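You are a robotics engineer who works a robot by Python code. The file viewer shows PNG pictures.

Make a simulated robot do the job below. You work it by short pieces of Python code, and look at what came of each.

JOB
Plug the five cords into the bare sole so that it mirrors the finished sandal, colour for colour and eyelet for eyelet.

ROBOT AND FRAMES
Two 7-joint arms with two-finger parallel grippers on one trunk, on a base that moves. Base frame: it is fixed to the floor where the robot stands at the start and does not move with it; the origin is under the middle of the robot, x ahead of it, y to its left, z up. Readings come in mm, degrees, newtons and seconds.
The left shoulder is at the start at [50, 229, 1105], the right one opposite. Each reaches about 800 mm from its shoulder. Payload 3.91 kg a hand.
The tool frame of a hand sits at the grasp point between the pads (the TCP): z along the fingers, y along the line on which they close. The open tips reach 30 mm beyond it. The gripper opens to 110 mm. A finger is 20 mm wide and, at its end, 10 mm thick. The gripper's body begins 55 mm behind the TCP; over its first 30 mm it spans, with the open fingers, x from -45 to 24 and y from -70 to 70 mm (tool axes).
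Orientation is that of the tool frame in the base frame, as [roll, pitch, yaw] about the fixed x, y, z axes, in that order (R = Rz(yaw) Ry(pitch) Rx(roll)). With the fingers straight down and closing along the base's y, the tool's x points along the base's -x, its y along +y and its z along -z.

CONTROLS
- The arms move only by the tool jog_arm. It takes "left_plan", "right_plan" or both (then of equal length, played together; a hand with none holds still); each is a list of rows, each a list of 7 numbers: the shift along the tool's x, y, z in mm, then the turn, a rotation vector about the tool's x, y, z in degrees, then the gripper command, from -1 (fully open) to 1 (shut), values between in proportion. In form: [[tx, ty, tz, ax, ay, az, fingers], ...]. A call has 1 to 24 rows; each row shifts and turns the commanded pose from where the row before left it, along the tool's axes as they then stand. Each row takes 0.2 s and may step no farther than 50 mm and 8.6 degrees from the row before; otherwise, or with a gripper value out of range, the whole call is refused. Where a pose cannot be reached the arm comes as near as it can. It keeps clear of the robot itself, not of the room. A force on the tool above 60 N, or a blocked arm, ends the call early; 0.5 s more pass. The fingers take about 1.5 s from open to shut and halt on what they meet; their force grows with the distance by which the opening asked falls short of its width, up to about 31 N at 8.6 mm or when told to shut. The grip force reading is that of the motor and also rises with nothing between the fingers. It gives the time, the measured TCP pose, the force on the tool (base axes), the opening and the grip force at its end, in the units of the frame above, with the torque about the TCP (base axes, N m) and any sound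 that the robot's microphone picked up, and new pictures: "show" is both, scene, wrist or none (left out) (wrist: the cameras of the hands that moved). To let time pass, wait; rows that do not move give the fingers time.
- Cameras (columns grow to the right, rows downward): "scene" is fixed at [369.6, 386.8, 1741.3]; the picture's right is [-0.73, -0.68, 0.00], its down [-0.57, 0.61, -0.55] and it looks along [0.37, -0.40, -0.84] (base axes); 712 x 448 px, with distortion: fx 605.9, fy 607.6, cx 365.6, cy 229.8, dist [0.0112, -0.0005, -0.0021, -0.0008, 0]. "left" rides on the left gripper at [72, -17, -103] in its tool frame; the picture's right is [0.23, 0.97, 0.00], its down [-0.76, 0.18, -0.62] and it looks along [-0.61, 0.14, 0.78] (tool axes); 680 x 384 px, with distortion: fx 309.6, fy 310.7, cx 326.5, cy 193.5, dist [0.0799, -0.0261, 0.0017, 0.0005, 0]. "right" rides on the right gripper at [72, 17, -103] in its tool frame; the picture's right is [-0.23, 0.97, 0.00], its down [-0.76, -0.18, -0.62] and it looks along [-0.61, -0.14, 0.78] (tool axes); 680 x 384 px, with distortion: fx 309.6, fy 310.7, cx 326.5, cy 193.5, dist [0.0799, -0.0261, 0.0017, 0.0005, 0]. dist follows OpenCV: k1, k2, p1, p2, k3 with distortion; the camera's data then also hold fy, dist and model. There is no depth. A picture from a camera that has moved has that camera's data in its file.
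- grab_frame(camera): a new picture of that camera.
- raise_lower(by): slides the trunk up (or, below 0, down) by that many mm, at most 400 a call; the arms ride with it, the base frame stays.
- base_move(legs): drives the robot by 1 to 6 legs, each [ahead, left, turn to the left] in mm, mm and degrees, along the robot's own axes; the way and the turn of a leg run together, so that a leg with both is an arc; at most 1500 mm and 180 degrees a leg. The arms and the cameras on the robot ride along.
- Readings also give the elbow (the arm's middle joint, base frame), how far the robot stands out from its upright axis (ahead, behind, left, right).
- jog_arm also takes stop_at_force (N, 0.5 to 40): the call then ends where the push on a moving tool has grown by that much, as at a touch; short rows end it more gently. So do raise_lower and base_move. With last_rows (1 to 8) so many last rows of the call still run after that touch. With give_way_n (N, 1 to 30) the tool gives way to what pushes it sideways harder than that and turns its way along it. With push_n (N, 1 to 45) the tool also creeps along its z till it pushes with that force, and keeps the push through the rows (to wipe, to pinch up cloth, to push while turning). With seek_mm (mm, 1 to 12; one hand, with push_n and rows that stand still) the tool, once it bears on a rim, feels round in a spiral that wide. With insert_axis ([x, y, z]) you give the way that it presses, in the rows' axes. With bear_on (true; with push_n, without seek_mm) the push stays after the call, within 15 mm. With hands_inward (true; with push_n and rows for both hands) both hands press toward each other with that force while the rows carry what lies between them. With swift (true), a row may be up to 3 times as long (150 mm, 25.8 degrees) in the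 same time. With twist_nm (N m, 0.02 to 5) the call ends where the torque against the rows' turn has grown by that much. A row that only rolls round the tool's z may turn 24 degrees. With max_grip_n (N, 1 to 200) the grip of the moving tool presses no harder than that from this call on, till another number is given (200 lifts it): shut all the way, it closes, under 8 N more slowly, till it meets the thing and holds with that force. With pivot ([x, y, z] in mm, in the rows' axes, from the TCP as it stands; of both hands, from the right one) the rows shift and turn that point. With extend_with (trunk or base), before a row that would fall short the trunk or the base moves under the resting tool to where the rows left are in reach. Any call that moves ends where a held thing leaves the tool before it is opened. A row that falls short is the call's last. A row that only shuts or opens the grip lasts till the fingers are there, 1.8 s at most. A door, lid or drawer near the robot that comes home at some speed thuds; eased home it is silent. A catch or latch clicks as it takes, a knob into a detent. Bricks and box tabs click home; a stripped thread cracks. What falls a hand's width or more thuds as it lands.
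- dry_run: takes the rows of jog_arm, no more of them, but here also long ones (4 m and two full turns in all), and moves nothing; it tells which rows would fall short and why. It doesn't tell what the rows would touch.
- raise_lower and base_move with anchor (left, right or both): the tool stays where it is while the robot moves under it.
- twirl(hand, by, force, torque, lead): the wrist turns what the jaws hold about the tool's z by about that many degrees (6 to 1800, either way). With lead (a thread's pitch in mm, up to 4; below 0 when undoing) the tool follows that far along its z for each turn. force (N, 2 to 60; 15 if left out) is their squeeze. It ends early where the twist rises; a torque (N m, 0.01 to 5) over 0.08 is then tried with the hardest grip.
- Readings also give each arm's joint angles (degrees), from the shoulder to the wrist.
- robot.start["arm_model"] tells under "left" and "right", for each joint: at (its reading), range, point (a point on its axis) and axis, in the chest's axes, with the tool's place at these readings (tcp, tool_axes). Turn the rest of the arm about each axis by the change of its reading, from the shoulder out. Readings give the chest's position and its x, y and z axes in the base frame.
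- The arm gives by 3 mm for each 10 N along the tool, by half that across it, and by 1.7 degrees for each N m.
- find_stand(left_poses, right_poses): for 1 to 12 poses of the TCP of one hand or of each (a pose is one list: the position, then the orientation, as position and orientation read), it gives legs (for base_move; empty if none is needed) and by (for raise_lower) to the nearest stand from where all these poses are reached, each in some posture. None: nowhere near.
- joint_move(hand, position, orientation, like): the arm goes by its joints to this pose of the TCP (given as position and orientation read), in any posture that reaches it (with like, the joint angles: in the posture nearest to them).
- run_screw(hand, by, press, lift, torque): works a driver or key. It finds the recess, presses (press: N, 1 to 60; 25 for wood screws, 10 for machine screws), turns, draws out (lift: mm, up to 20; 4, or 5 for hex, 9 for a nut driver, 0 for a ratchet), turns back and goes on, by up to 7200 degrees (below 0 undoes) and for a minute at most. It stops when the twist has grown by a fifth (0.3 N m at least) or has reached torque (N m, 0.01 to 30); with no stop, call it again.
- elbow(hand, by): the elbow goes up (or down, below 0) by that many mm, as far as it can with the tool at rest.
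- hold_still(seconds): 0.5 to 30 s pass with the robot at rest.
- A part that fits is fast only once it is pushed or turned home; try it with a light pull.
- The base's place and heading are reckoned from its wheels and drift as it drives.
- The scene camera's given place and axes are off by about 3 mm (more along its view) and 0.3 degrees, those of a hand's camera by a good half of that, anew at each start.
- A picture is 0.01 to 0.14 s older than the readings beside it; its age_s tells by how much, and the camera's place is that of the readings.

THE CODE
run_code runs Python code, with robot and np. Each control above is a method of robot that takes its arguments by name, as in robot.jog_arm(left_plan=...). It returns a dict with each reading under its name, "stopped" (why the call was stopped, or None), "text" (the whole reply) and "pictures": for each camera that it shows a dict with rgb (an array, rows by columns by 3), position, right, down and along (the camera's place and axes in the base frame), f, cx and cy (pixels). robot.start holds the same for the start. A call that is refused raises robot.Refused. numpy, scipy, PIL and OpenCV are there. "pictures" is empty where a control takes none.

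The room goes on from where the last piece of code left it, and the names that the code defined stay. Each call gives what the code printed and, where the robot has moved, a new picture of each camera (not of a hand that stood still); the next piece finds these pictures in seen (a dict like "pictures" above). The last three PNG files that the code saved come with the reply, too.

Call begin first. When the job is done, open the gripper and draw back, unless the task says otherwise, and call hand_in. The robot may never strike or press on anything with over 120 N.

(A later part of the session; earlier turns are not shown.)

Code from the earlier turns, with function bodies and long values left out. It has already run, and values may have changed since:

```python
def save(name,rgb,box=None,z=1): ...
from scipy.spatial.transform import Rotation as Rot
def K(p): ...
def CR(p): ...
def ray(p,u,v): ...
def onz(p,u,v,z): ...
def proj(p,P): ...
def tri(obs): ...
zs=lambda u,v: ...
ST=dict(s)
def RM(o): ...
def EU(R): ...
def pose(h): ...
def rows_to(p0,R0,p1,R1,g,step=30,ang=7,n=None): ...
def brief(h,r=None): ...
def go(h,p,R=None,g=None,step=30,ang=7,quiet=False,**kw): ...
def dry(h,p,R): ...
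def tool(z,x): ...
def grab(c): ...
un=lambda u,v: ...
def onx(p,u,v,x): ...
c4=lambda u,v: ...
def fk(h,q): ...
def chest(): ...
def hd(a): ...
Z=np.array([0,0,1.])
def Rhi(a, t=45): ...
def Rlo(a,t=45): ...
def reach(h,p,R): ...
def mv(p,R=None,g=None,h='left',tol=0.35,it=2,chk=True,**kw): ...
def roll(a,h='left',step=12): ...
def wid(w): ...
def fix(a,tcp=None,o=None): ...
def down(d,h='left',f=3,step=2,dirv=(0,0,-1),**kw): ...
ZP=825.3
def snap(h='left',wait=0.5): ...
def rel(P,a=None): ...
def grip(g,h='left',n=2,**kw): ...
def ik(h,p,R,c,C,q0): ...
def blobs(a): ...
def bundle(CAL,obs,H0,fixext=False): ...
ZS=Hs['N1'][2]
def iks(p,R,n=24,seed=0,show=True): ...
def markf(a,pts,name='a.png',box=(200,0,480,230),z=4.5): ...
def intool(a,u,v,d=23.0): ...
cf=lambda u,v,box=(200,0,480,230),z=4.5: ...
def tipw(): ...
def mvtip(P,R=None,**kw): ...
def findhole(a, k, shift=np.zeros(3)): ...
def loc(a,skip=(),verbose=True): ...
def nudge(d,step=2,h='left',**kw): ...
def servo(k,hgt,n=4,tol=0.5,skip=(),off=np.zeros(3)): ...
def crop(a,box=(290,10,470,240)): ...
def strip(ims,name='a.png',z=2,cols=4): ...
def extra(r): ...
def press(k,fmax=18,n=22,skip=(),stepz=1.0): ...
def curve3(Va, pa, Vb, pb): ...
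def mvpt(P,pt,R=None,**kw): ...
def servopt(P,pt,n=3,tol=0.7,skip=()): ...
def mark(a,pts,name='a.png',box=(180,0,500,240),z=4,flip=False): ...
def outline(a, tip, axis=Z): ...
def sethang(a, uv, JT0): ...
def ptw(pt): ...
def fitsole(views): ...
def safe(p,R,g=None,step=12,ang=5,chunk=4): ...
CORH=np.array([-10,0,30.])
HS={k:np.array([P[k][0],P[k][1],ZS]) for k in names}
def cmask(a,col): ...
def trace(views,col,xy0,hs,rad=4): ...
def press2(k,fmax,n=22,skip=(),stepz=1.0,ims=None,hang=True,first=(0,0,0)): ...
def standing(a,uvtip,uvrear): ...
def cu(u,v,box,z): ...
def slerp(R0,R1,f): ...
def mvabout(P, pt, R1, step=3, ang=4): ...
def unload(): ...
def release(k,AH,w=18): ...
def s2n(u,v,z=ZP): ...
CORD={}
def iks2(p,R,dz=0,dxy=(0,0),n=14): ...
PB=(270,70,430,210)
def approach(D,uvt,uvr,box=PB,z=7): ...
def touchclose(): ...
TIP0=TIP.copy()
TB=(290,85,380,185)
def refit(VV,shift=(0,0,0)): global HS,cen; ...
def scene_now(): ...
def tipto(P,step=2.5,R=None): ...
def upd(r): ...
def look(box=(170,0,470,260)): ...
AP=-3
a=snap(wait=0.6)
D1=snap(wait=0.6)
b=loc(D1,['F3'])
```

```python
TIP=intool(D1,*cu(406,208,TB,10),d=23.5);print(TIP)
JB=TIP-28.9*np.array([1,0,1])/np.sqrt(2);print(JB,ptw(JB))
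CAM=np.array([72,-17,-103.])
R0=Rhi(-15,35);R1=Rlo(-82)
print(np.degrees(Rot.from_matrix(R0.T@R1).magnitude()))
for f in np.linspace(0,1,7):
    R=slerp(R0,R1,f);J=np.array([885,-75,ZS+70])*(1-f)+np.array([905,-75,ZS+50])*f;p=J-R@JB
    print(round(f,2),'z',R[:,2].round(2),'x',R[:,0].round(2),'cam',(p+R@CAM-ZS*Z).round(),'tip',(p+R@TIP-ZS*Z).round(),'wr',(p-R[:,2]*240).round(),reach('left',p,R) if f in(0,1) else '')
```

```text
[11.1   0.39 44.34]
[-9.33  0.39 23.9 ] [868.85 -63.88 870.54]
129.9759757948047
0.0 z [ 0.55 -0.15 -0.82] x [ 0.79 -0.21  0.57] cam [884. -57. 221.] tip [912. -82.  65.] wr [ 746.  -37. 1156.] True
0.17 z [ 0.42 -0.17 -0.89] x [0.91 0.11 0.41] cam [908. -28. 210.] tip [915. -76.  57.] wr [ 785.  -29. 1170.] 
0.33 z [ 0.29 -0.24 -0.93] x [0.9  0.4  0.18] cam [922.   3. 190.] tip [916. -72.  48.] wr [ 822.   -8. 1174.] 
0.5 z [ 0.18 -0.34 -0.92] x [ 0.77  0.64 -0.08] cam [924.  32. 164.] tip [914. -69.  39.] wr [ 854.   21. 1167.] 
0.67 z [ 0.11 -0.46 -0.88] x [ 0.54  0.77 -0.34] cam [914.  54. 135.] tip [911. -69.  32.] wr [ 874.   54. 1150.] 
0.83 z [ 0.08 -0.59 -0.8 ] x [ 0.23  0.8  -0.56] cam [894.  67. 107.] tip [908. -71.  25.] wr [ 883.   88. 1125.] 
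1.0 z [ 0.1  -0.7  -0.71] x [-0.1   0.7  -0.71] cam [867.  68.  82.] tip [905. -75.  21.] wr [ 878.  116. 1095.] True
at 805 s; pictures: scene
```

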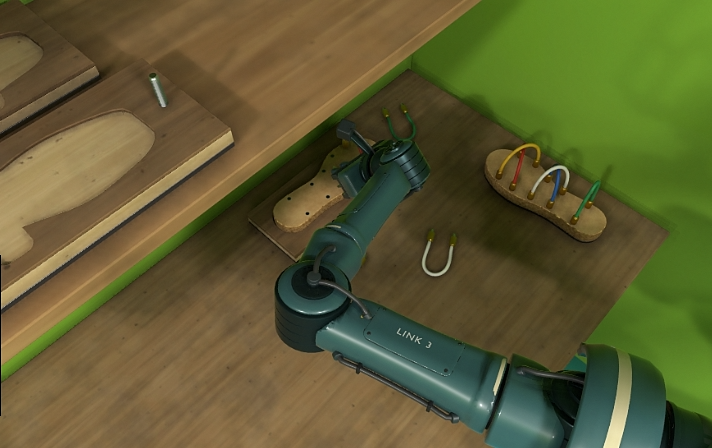

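```python
ims=[];BL=(120,0,560,260)
mvabout([873,-63,ZS+25],JB,Rhi(-5,42),step=3);look(BL)
mvabout([882,-66,ZS+48],JB,Rhi(-10,38),step=3);look(BL)
mvabout([888,-70,ZS+62],JB,slerp(R0,R1,0.15),step=3);look(BL)
mvabout([892,-70,ZS+62],JB,slerp(R0,R1,0.35),step=3);look(BL)
save('a.png',np.vstack([np.hstack(ims[:2]),np.hstack(ims[2:])]),z=1.6)
```

```text
left t=807 p [864.8, -61.7, 913.9] o [-180.0, -41.8, -5.2] F [-0.4, 0.3, 0.3] w 10.3 30.9 q [62.4, 90.7, -71.9, 93.3, -131.6, 66.9, 77.9] el [624.0, 220.8, 1105.6]  
  F [0.4, 1.2, 0.0] 10.3
left t=810 p [876.4, -64.3, 937.6] o [-179.9, -38.1, -9.9] F [-0.1, -0.7, 0.2] w 10.3 31.4 q [64.9, 90.7, -68.7, 89.0, -123.7, 67.0, 65.0] el [622.2, 219.7, 1105.4]  
  F [-0.5, 0.3, 0.3] 10.3
left t=812 p [884.2, -66.6, 950.7] o [168.3, -25.5, 4.2] F [0.0, 0.1, -0.4] w 10.3 30.8 q [67.8, 88.1, -64.6, 78.1, -108.5, 70.8, 62.1] el [626.4, 210.4, 1105.7]  
  F [0.8, 0.0, 0.2] 10.3
left t=814 p [893.2, -60.5, 950.7] o [159.9, -9.2, 26.3] F [-0.6, 0.1, -0.6] w 10.3 31.2 q [68.2, 86.1, -62.0, 67.8, -97.4, 73.5, 74.6] el [630.7, 200.8, 1101.0]  
  F [0.3, -0.6, 0.3] 10.3
at 814 s; pictures: scene, left, a.png
```

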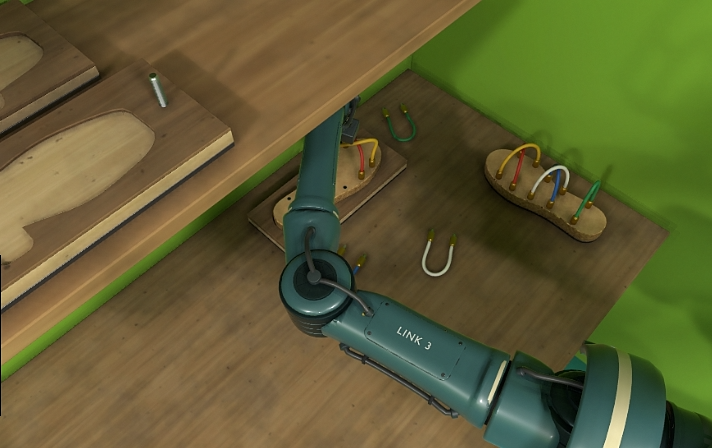

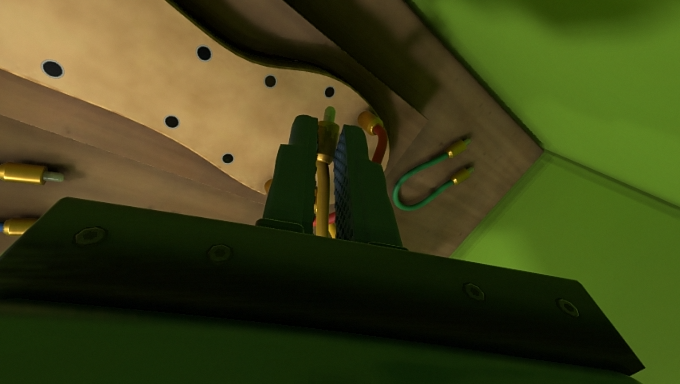

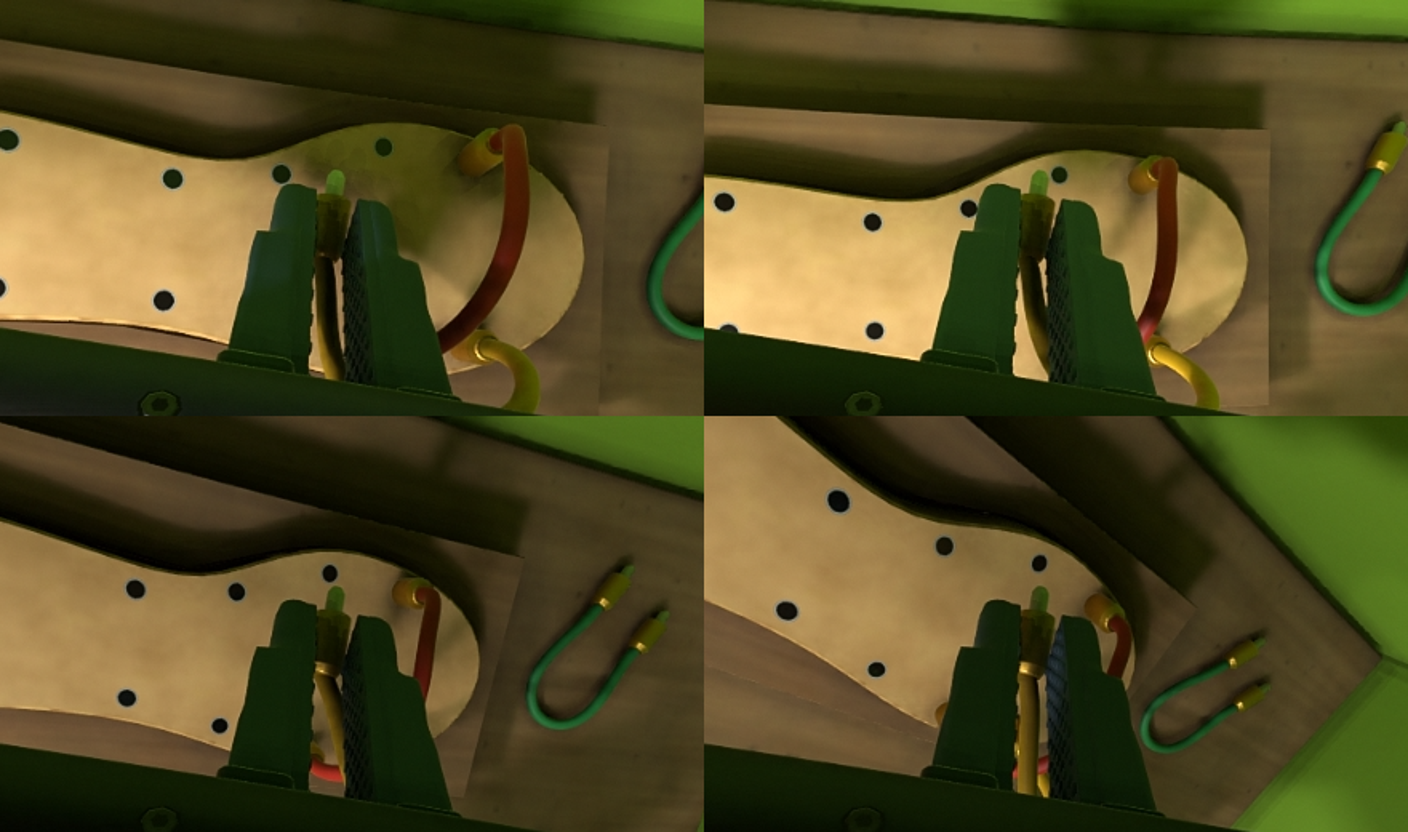

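```python
ims=[]
mvabout([898,-72,ZS+58],JB,slerp(R0,R1,0.58),step=3);look(BL)
mvabout([905,-75,ZS+52],JB,slerp(R0,R1,0.8),step=3);look(BL)
mvabout([912,-78,ZS+46],JB,R1,step=3);look(BL)
AH=-80
mvabout(HS['F2']+8*Z,TIP,Rlo(AH),step=2);a=look(BL)
b=servo('F2',4)
save('a.png',np.vstack([np.hstack(ims[:2]),np.hstack(ims[2:])]),z=1.6)
markf(b,[b['tcp']+b['R']@TIP,HS['F2']],'b.png',(295,70,365,150),12)
```

```text
left t=816 p [902.3, -52.7, 942.8] o [158.2, 12.3, 46.7] F [-0.6, -0.8, -0.2] w 10.3 31.0 q [66.1, 84.9, -60.4, 56.2, -81.3, 72.7, 86.4] el [630.9, 194.8, 1096.7]  
  F [-0.6, 0.4, -0.6] 10.3
left t=819 p [902.8, -56.5, 929.5] o [164.2, 31.3, 69.8] F [-0.3, -0.6, -0.3] w 10.3 30.5 q [60.2, 86.3, -61.2, 52.6, -63.4, 65.8, 101.9] el [629.6, 200.8, 1095.1]  
  F [-1.5, 0.2, 0.0] 10.3
left t=821 p [909.7, -53.5, 920.8] o [-180.0, 44.7, 98.0] F [-0.5, 0.2, -0.2] w 10.3 30.8 q [53.5, 88.8, -63.9, 51.9, -43.3, 57.0, 113.5] el [626.0, 215.3, 1099.6]  
  F [0.1, 0.5, 0.3] 10.3
left t=823 p [915.5, -60.8, 910.1] o [-179.7, 45.1, 100.3] F [0.4, 0.0, -0.1] w 10.3 31.6 q [53.2, 87.0, -64.0, 50.5, -43.9, 55.0, 115.0] el [627.7, 204.8, 1092.7]  
  F [-0.6, -0.8, -1.0] 10.3
loc ['F2', 'F3'] d [-1.3   0.77  1.54 -0.04 -0.01  0.03] res 1.1
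err [ 1.42  0.11 -4.09] F [-0.3, -0.2, -0.2]
loc ['F2', 'F3'] d [-0.16  2.21  0.76 -0.04 -0.02  0.03] res 1.2
err [-1.12 -0.04 -0.11] F [-0.4, 0.6, 1.2]
loc ['F2', 'F3'] d [-1.65  1.07  0.68 -0.05 -0.01  0.02] res 1.1
err [ 0.27 -0.1  -0.03] F [1.2, 0.1, -0.3]
at 827 s; pictures: scene, left, a.png, b.png
```

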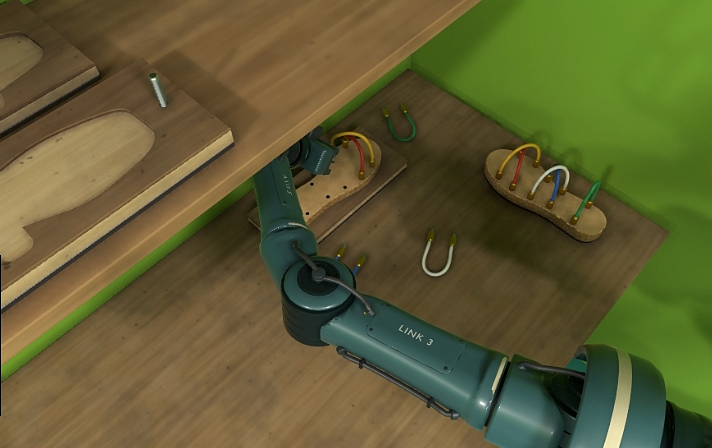

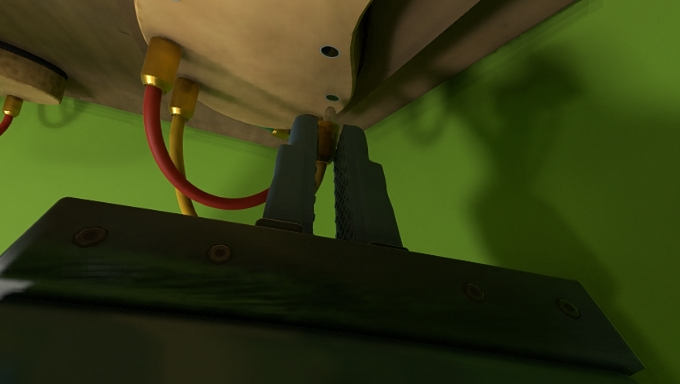

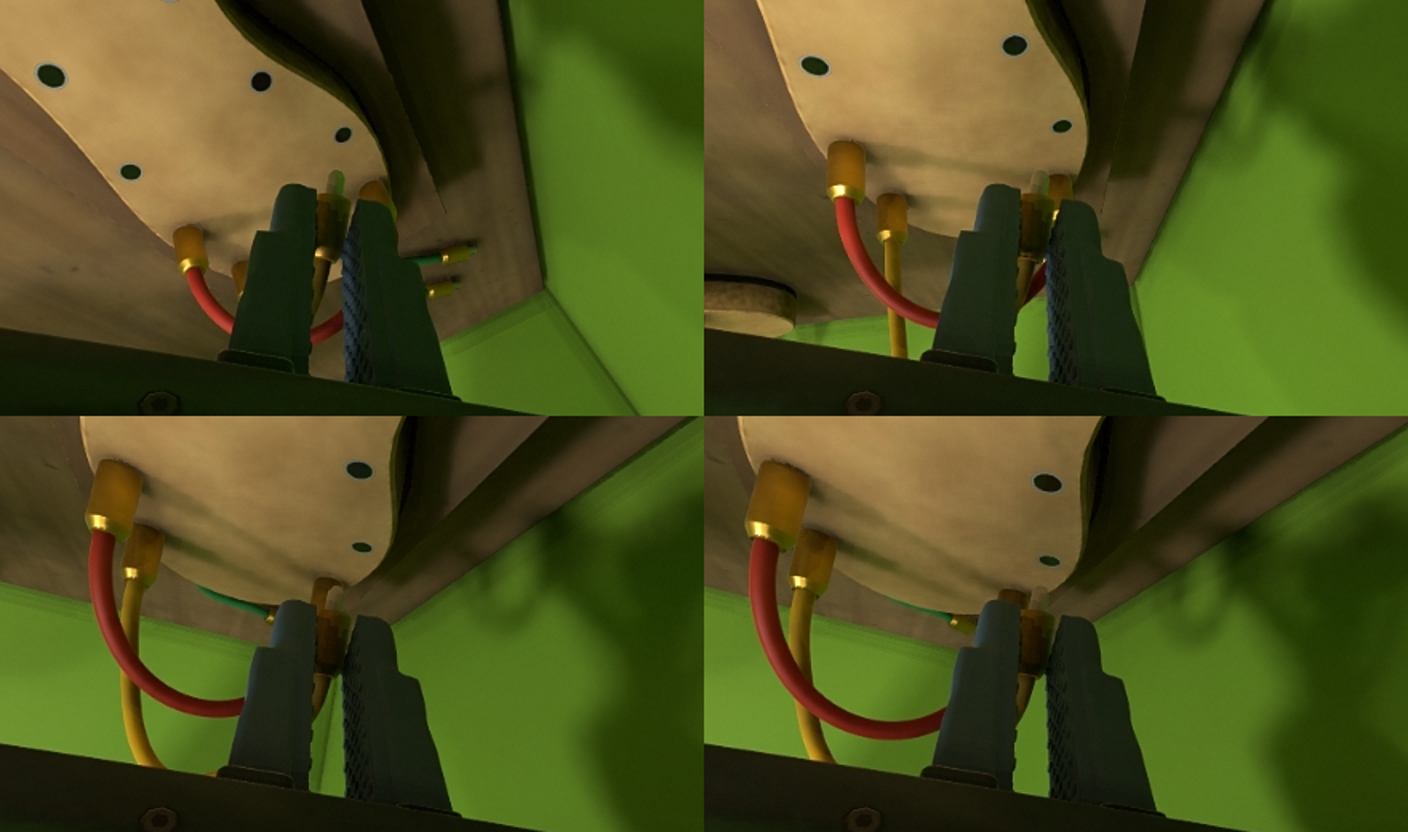

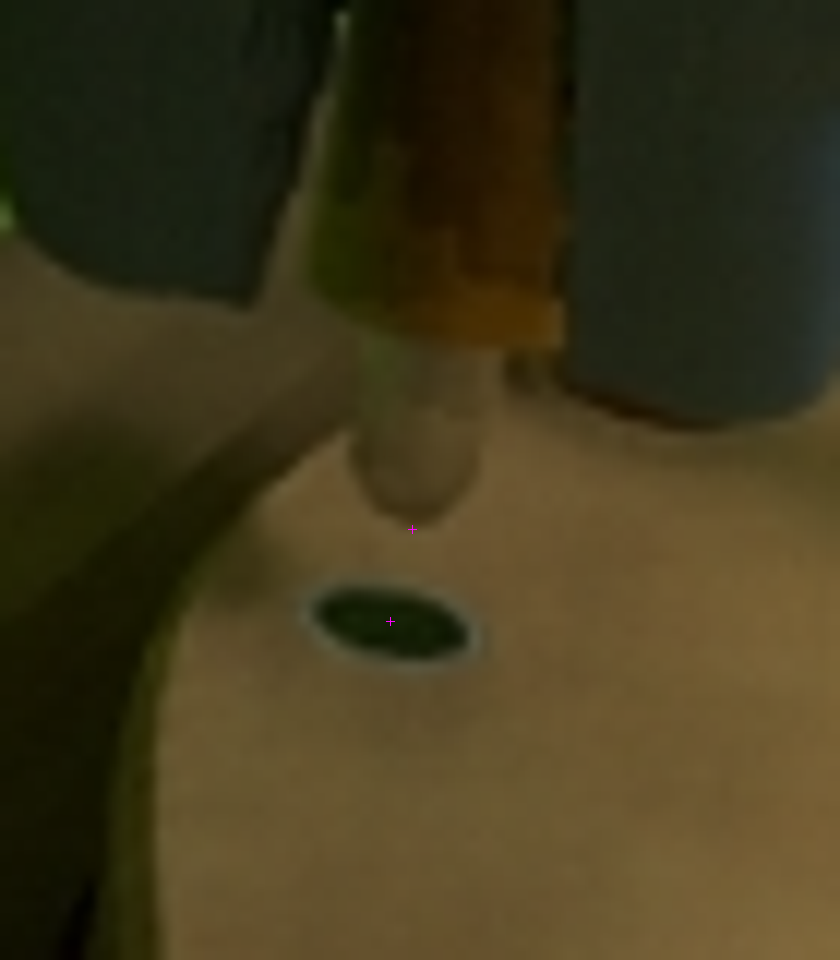

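```python
b,ims,sn=press2('F2',20,n=26,hang=False,first=(0.2,0,0));print(sn)
strip(ims[2:8]+ims[-2:],'a.png')
```

```text
0 [-0.04 -1.27  3.16] [-1.2, 0.2, -0.2] 10.3 []
1 [-0.34 -0.09  2.76] [0.2, -0.2, -0.6] 10.3 []
2 [-0.65 -1.19  0.86] [0.7, 0.8, -0.6] 10.3 []
3 [-0.7  -1.1  -0.16] [0.1, 0.4, 0.3] 10.3 []
4 [-0.58 -0.67 -1.01] [0.9, -0.1, 0.6] 10.3 []
5 [-0.31 -0.45 -1.96] [-0.1, 0.3, 1.9] 10.3 []
6 [-0.01 -1.8  -3.45] [-0.5, 0.5, 1.8] 10.3 []
7 [-0.03 -1.89 -3.79] [0.4, -0.4, 3.0] 10.3 []
8 [-0.48  0.17 -3.27] [-0.4, -1.0, 3.7] 10.3 []
9 [-0.49  0.11 -3.57] [-0.2, -1.5, 3.8] 10.3 []
10 [-0.46  0.05 -4.09] [0.7, 0.1, 6.4] 10.3 []
11 [-0.5   0.15 -4.44] [1.9, -2.2, 7.0] 10.3 []
12 [-0.52  0.11 -4.69] [0.0, -0.8, 7.7] 10.3 []
13 [-0.51  0.07 -5.09] [-0.4, 0.1, 8.6] 10.3 []
14 [-0.53  0.02 -5.14] [1.5, -1.4, 9.2] 10.3 []
15 [-0.48  0.16 -5.35] [1.0, -1.6, 10.0] 10.3 []
16 [-0.3   0.46 -5.85] [-0.9, -0.1, 11.1] 10.3 []
17 [-0.08  0.39 -6.35] [-0.4, -0.7, 13.8] 10.3 []
18 [-0.18  0.48 -6.42] [0.4, -1.7, 13.1] 10.3 []
   >>> heard: snap
19 [-0.33  0.85 -9.92] [1.4, -0.8, 9.3] 10.3 ['heard: snap']
True
at 849 s; pictures: scene, left, a.png
```

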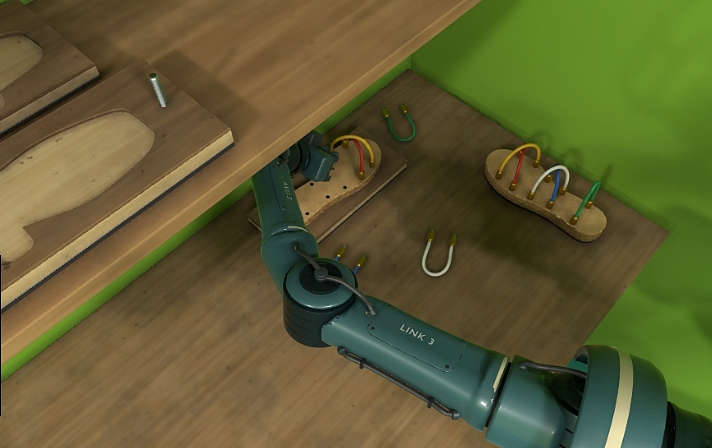

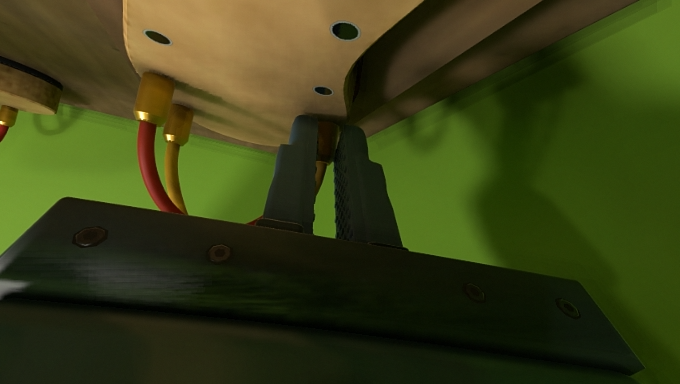

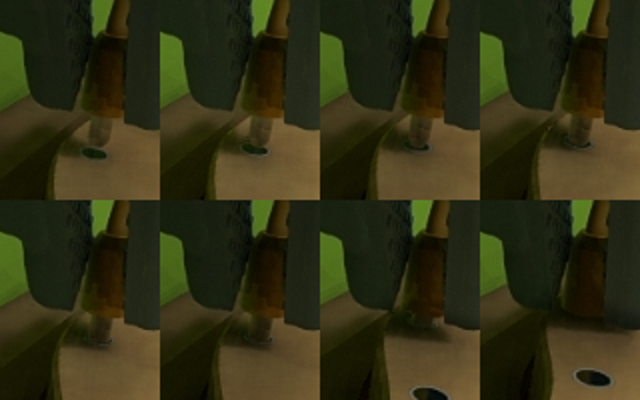

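```python
release('F2',AH,w=19)
nudge(-30*hd(AH)+30*Z,step=6);grip(wid(70),n=3)
a=snap(wait=0.6);b=loc(a,[]);markf(b,[HS[k] for k in('N1','N2','F1','F2')],'a.png',(160,20,420,240),4)
print(CORD)
```

```text
unloaded [ 0.3 -1.   3.5]
left t=853 p [915.1, -58.4, 892.2] o [-180.0, 45.6, 100.4] F [-0.3, -0.3, 2.7] w 18.6 0.1 q [50.1, 86.1, -64.8, 49.2, -39.1, 52.9, 111.0] el [628.7, 202.8, 1089.0]  
left t=860 p [903.8, 6.8, 935.4] o [-179.9, 45.5, 100.3] F [-0.2, -0.4, 0.8] w 70.1 0.1 q [50.2, 99.2, -69.6, 58.3, -30.6, 54.9, 108.1] el [606.3, 253.4, 1130.7]  
loc ['F3', 'F4', 'N3'] d [-0.93  0.23 -0.55  0.    0.02  0.  ] res 0.1
{'yellow': (array([757.6, 204.2, 825.3]), array([748.86, 164.49, 825.3 ]), np.float64(-18.595697980251124)), 'blue': (array([778.42,  30.61, 825.3 ]), array([740.32,  17.41, 825.3 ]), np.float64(-72.7914113576149)), 'white': (array([ 686.96, -106.11,  825.3 ]), array([ 651.91, -126.37,  825.3 ]), np.float64(-60.48946504788577)), 'green': (array([ 954.29, -266.12,  825.3 ]), array([ 932.79, -300.99,  825.3 ]), np.float64(-32.627654084139984))}
at 861 s; pictures: scene, left, a.png
```

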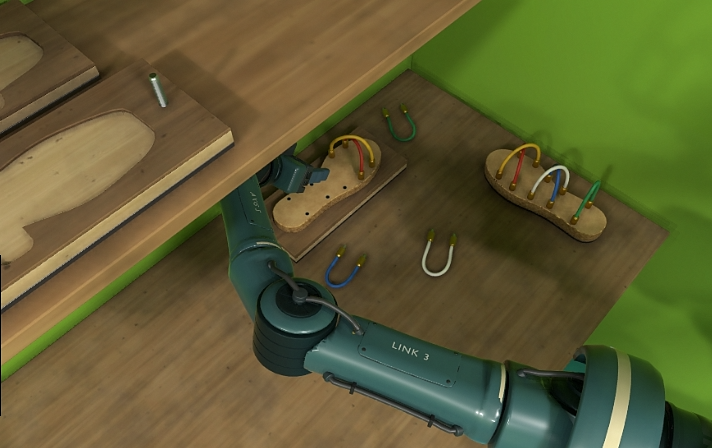

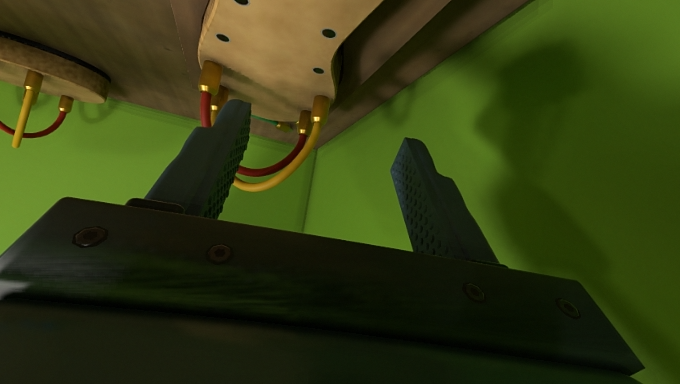

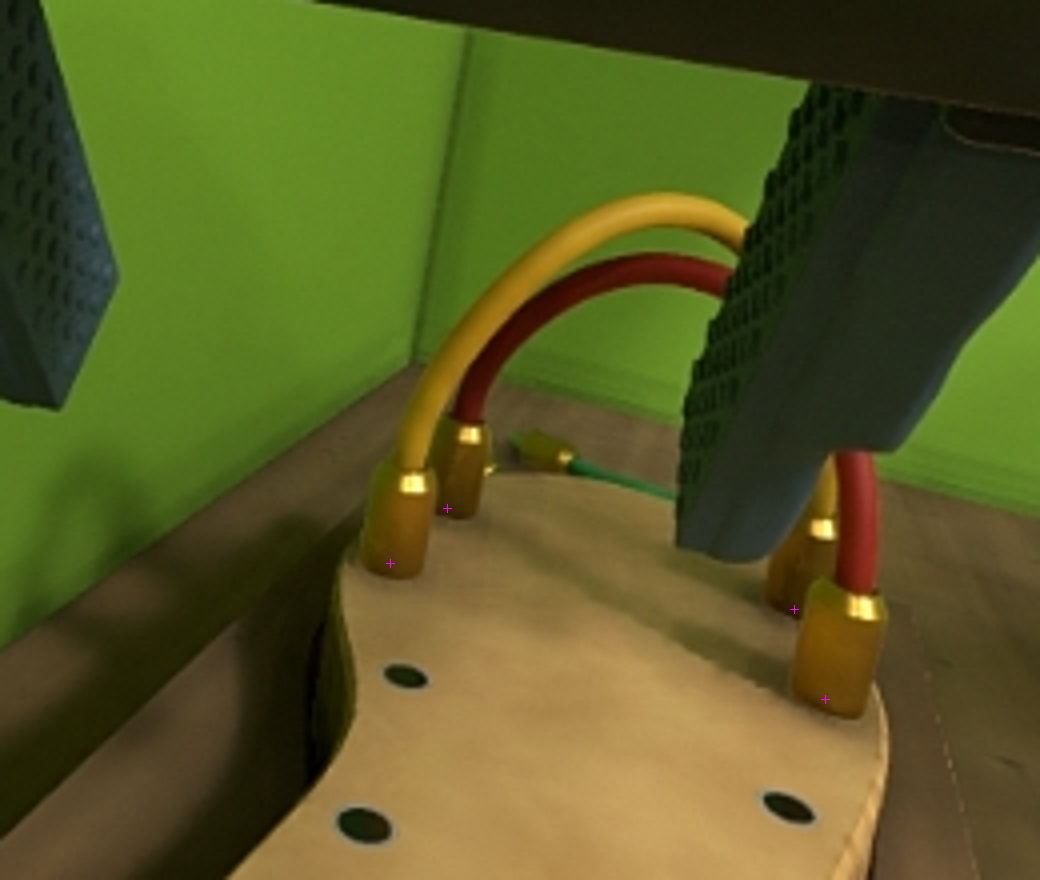

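```python
safe([820,50,1000],Rlo(-76),g=wid(26))
roll(180)
L=CORD['blue'][0]+[-2,4,0];a0=CORD['blue'][2]
safe(L-22*hd(a0)+130*Z,Rhi(a0))
safe(L-22*hd(a0)+55*Z,Rhi(a0),step=8)
D=snap();mark(D,[],'a.png',PB,7);print(PB)
```

```text
left t=864 p [821.0, 50.6, 998.1] o [-179.7, 45.0, 104.0] F [-0.7, 0.0, -0.1] w 25.5 0.1 q [52.6, 122.7, -73.2, 88.9, -29.5, 46.3, 117.7] el [537.7, 332.4, 1203.8]  
left t=868 p [821.5, 48.7, 999.8] o [-180.0, -44.8, -76.1] F [-0.7, 0.2, -0.3] w 25.5 0.0 q [87.9, 118.7, -83.1, 88.6, -59.5, 60.6, -44.4] el [542.6, 348.9, 1107.1]  
left t=870 p [769.5, 55.8, 955.6] o [-180.0, -44.9, -72.9] F [0.4, 0.2, -0.2] w 25.5 0.0 q [86.7, 128.0, -91.1, 104.3, -62.0, 48.0, -39.8] el [500.7, 381.4, 1108.8]  
left t=873 p [770.3, 56.4, 880.7] o [-180.0, -44.9, -72.5] F [-0.4, 0.7, -0.2] w 25.5 0.1 q [90.8, 125.9, -106.6, 102.0, -61.6, 37.7, -46.9] el [511.3, 373.1, 1094.7]  
(270, 70, 430, 210)
at 873 s; pictures: scene, left, a.png
```

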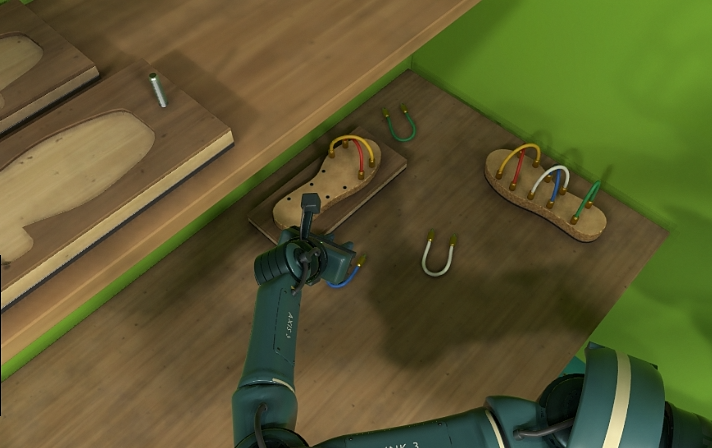

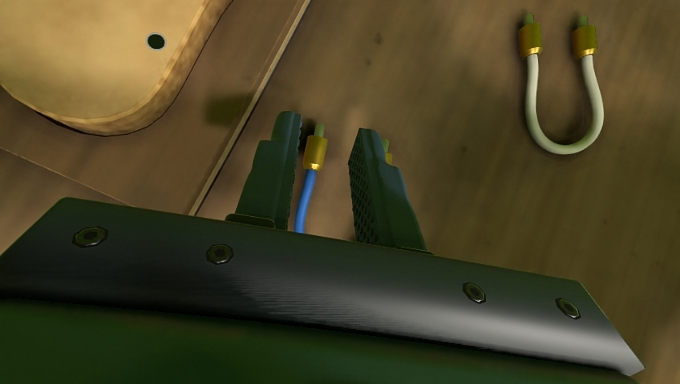

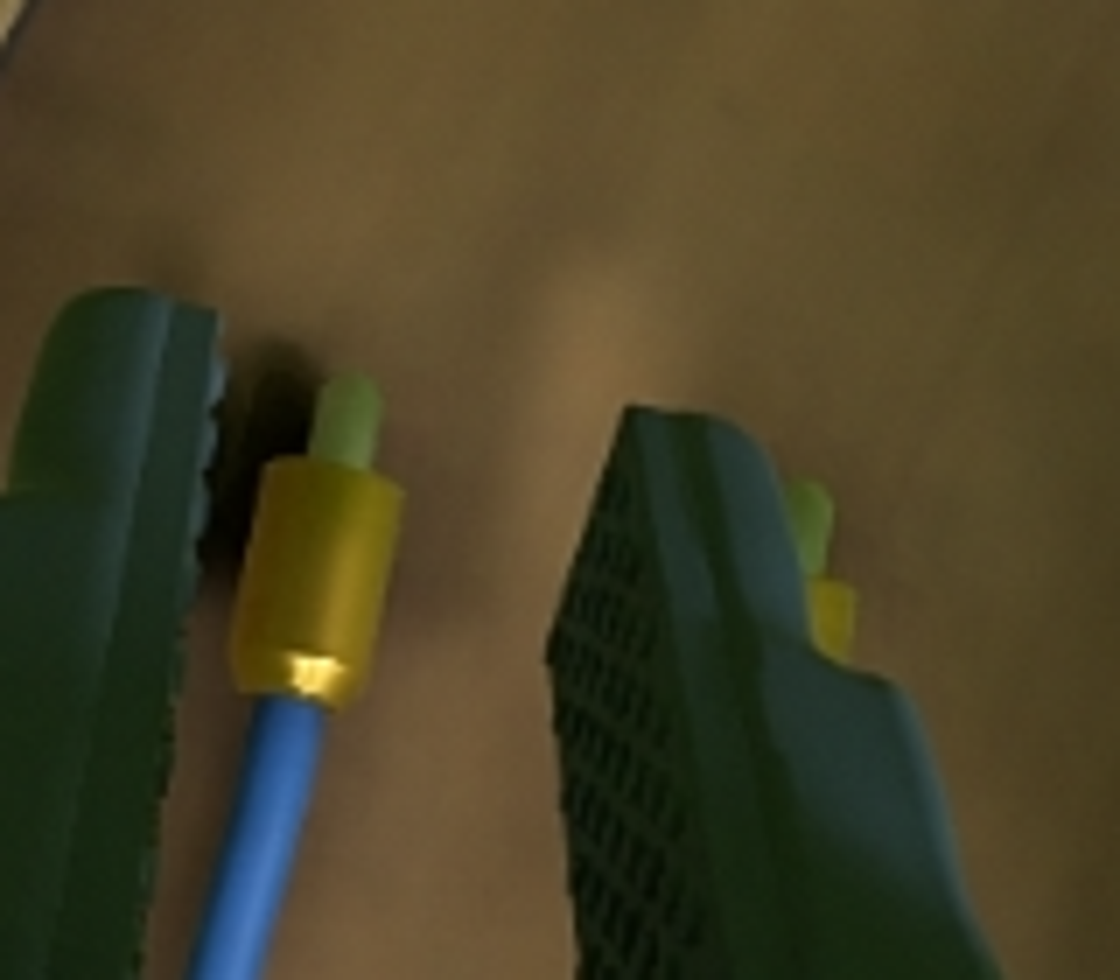

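```python
def approach(D,uvt,uvr,box=PB,z=7,d=39):
    tp=onz(D,*cu(*uvt,box,z),ZP);re=onz(D,*cu(*uvr,box,z),ZP);a=np.degrees(np.arctan2(*(tp-re)[[1,0]]));print(tp,re,np.linalg.norm(tp-re),a)
    T=tp-d*hd(a);mv([T[0],T[1],860],Rhi(a),it=0,step=5,ang=2);mv([T[0],T[1],852.5],Rhi(a),it=1,step=3)
    D2=snap();mark(D2,[tp,re,D2['tcp']*[1,1,0]+d*hd(a)+ZP*Z],'a.png',box,z);return a,D2
AP,D=approach(D,(357,368),(291,705))
```

```text
[782.68  17.22 825.3 ] [774.47  45.59 825.3 ] 29.527118585302954 -73.86668169111229
left t=875 p [771.7, 52.9, 858.7] o [-179.7, -45.3, -74.3] F [-0.3, -0.2, 0.0] w 25.5 0.1 q [93.8, 124.6, -111.5, 99.7, -59.6, 36.4, -51.9] el [517.1, 366.8, 1085.9]  
left t=876 p [771.5, 54.7, 853.7] o [179.9, -44.8, -73.5] F [0.8, -0.3, 0.2] w 25.5 0.0 q [93.7, 124.2, -112.5, 99.2, -59.5, 35.6, -51.8] el [518.3, 370.4, 1090.5]
at 876 s; pictures: scene, left, a.png
```

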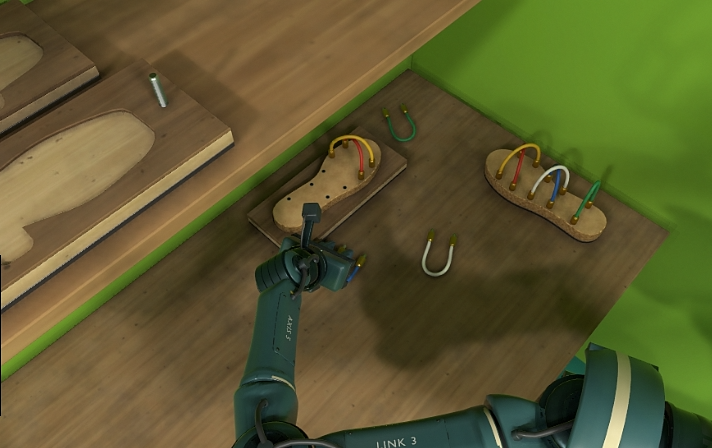

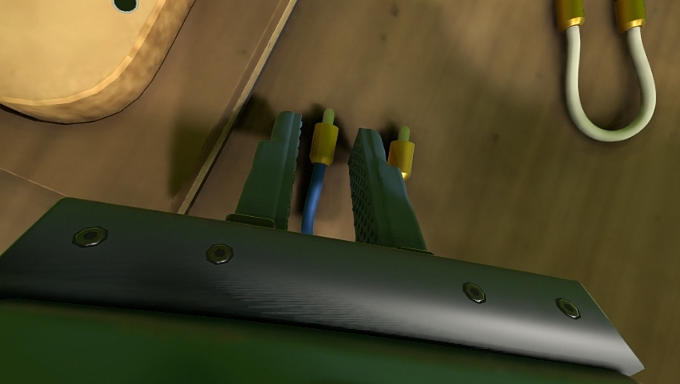

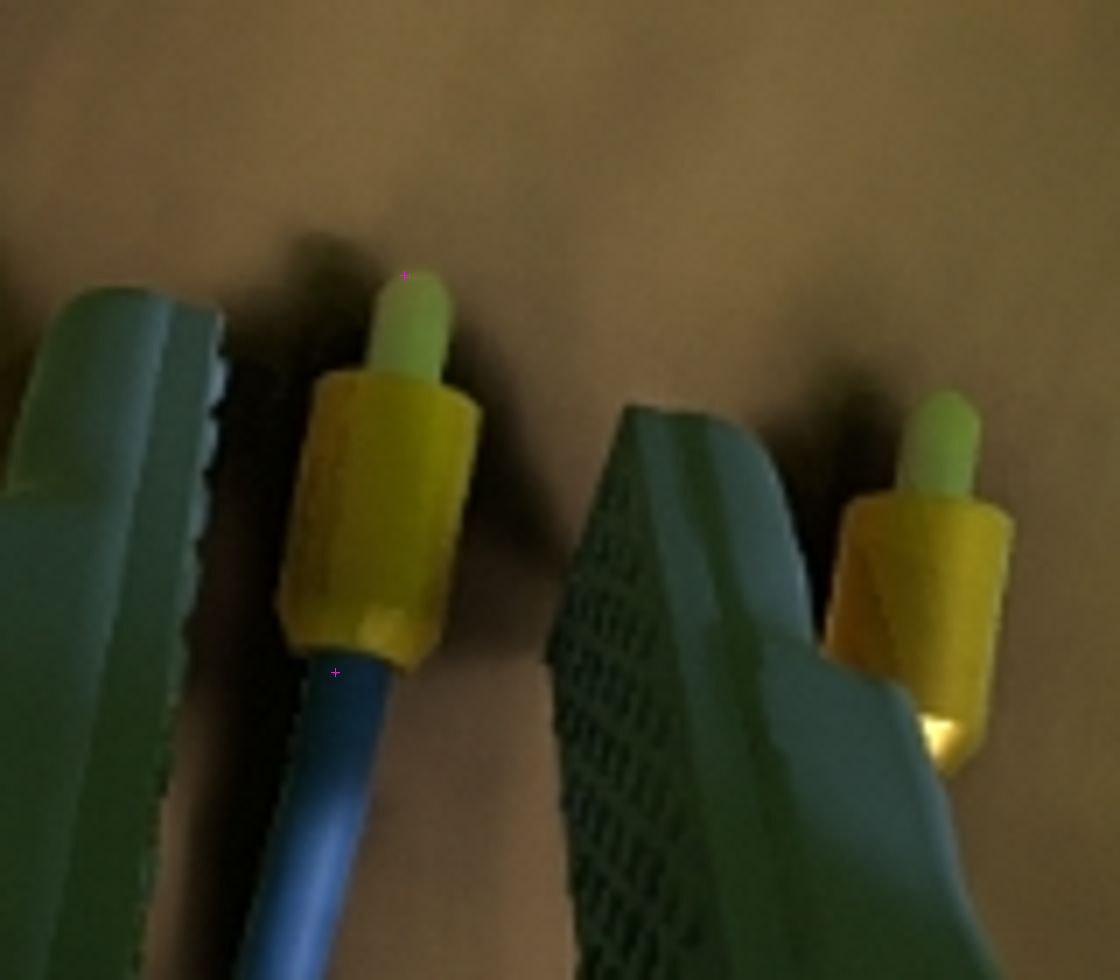

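```python
nudge(0.5*hd(AP-90)+0.3*hd(AP));D1=touchclose()
```

```text
left t=879 p [770.7, 53.6, 848.7] o [179.9, -44.8, -73.5] F [-0.4, -0.3, -0.2] w 25.5 0.1 q [93.9, 124.0, -113.4, 99.1, -59.3, 35.0, -52.3] el [519.8, 369.9, 1087.7] STOP: stopped in row 10 (left hand): the force on the tool changed by as much as was asked; the commanded pose now lies on the row's line, as far along as the tool got
left t=880 p [770.7, 53.6, 848.7] o [179.9, -44.8, -73.5] F [0.3, -0.1, 1.4] w 15.6 0.1 q [93.9, 124.0, -113.4, 99.1, -59.3, 35.0, -52.3] el [519.8, 369.9, 1087.7]  
left t=881 p [770.7, 53.6, 848.8] o [179.3, -45.2, -73.1] F [-1.2, -0.1, 0.8] w 10.7 31.6 q [94.4, 124.1, -113.6, 98.8, -58.7, 35.4, -52.7] el [520.7, 368.2, 1082.3]  
depth 23.5
at 882 s; pictures: scene, left, a.png
```

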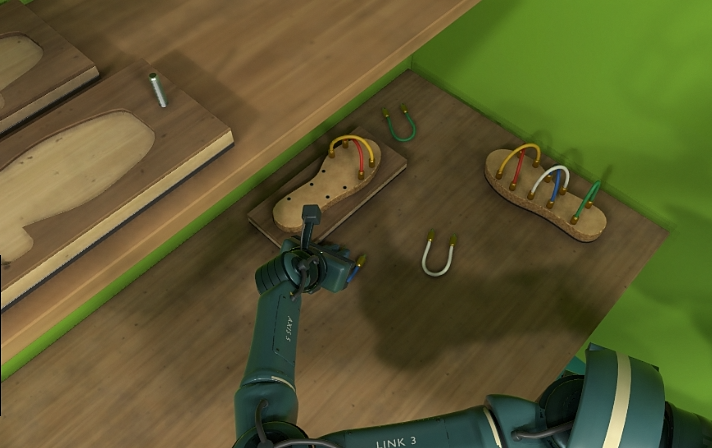

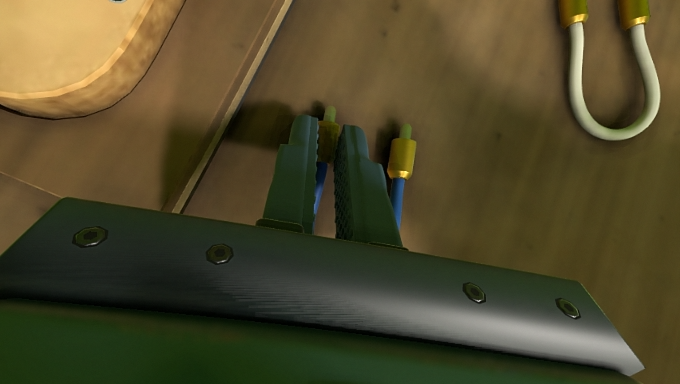

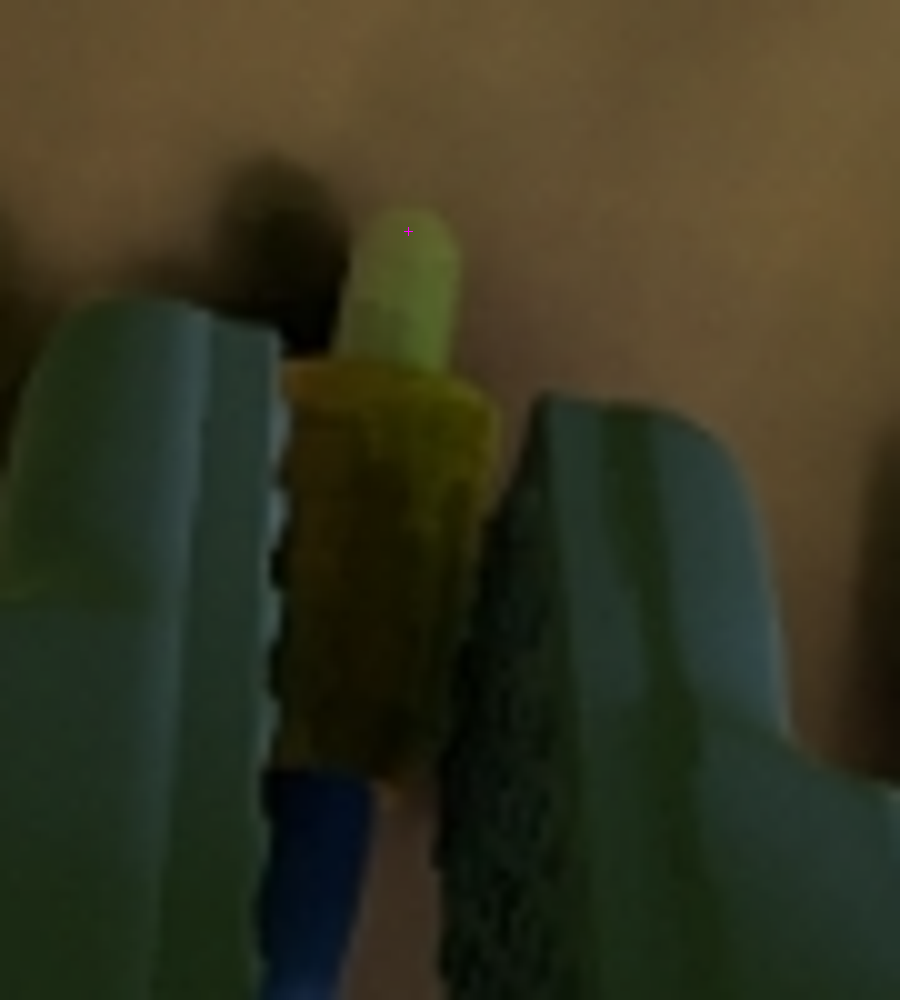

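```python
TIP=intool(D1,*cu(410,206,TB,10),d=23.0);print(TIP)
nudge(30*Z,step=4);p,_=pose('left')
safe([p[0],p[1],1010],Rhi(-75),step=10)
roll(-180,step=9)
AH=-105
mvabout([855,-10,ZS+105],TIP,Rlo(AH),step=6,ang=3)
H1=snap(wait=1.5);b=loc(H1,[]);markf(b,[b['tcp']+b['R']@TIP],'a.png',(250,0,480,200),5)
```

```text
[11.41  0.52 43.94]
left t=889 p [769.0, 54.0, 1008.2] o [-179.8, -45.2, -75.2] F [0.2, -0.4, -0.5] w 10.7 31.1 q [83.9, 127.7, -81.7, 103.0, -59.3, 54.7, -39.0] el [503.8, 376.3, 1126.4]  
left t=894 p [770.6, 56.6, 1008.5] o [179.4, 45.5, 104.5] F [-0.3, 0.1, -0.3] w 10.7 30.9 q [41.4, 134.4, -72.8, 102.6, -12.3, 37.4, 107.5] el [498.3, 331.4, 1260.0]  
left t=898 p [861.3, 10.7, 1008.5] o [-179.7, 44.7, 75.4] F [0.1, -0.5, -0.9] w 10.7 30.6 q [29.0, 99.9, -38.6, 51.1, -33.0, 82.8, 95.4] el [613.6, 244.7, 1148.2]  
no holes
at 900 s; pictures: scene, left, a.png
```

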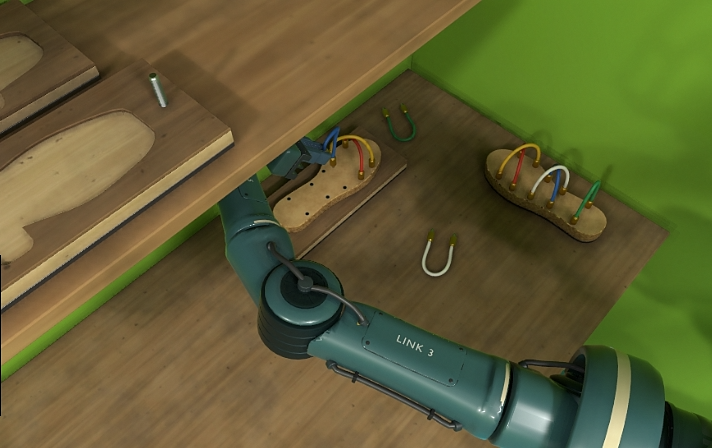

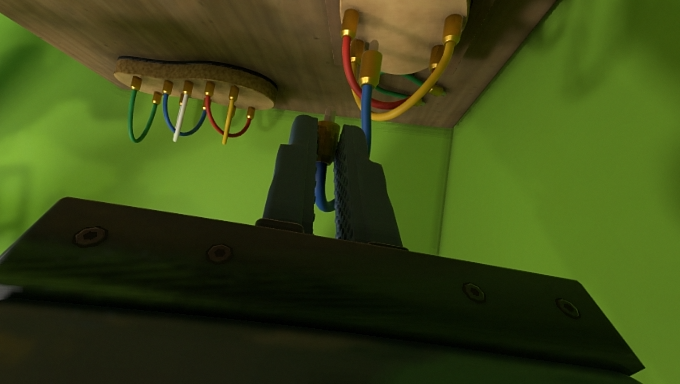

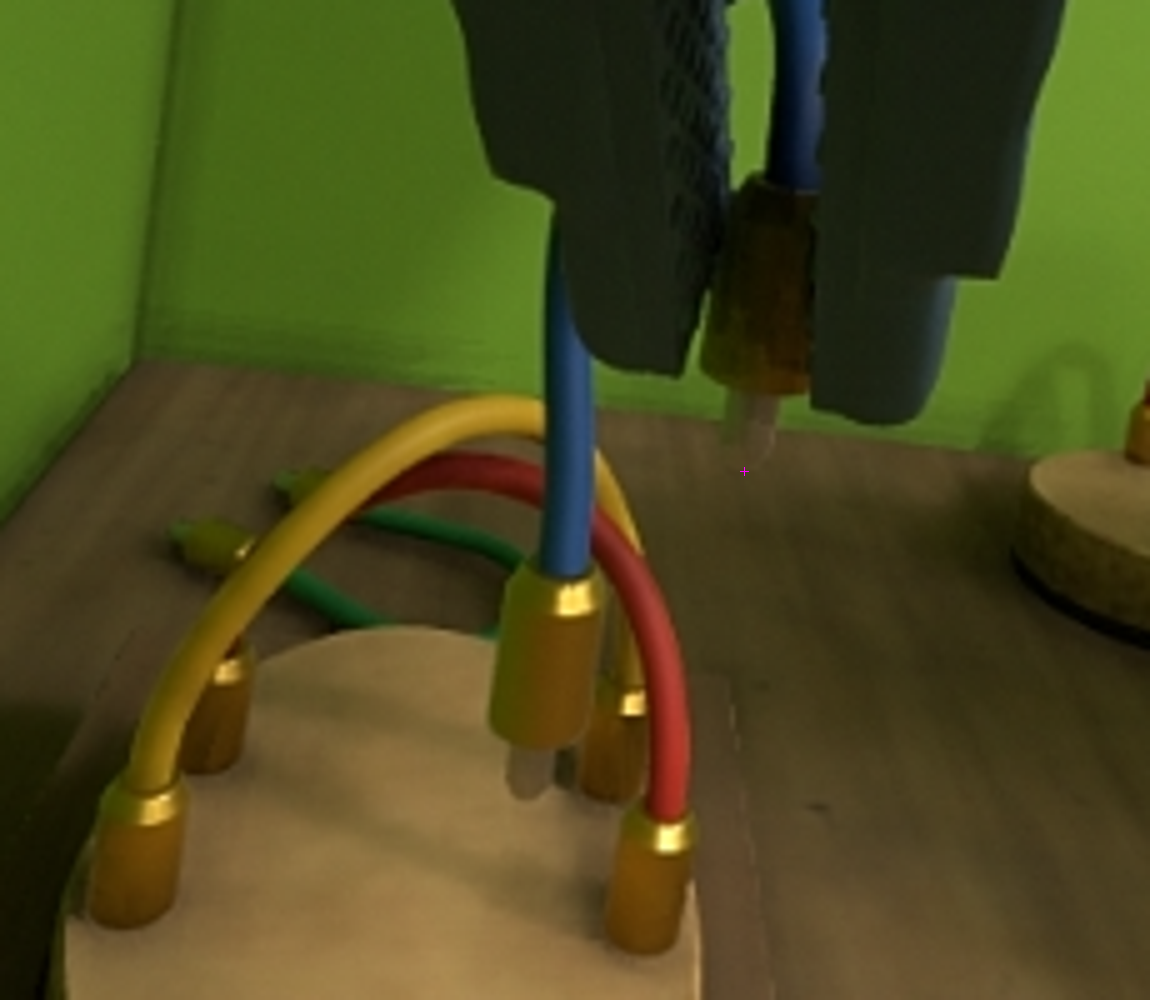

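```python
def hanging(a,uvt,uvr,L=28.9):
    o,d1=ray(a,*uvt);o,d2=ray(a,*uvr)
    h1=np.linalg.norm(d1[:2]);h2=np.linalg.norm(d2[:2])
    r=L/(d2[2]/h2-d1[2]/h1)
    return o+d1*r/h1,o+d2*r/h2
bx=(250,0,480,200)
t_,r_=hanging(H1,cf(527,799,bx,5),cf(563,566,bx,5));print(t_,r_,t_-tipw())
t2_,r2_=hanging(H1,cf(745,468,bx,5),cf(790,180,bx,5));print(t2_,r2_,t2_-tipw())
```

```text
[870.42 -40.56 913.73] [870.63 -40.57 942.63] [ 14.69 -28.93 -55.31]
[855.8  -11.01 969.65] [856.2  -11.07 998.55] [0.07 0.62 0.6 ]
at 900 s; pictures: none, as the robot has not moved
```

```python
AH=-72;ims=[]
mvabout([868,-18,ZS+75],TIP,Rlo(AH),step=4,ang=2.5)
H2=snap(wait=1.5);b=loc(H2,[]);markf(b,[b['tcp']+b['R']@TIP],'a.png',(250,0,480,200),5)
```

```text
left t=903 p [860.3, 3.8, 977.9] o [179.9, 45.0, 107.7] F [-0.3, -0.6, 0.3] w 10.7 30.9 q [31.0, 116.0, -60.8, 81.1, -18.9, 39.0, 115.3] el [576.4, 276.5, 1213.2]  
loc ['F3'] d [-1.54 -0.92  0.18 -0.02  0.02 -0.01] res 0.1
at 905 s; pictures: scene, left, a.png
```

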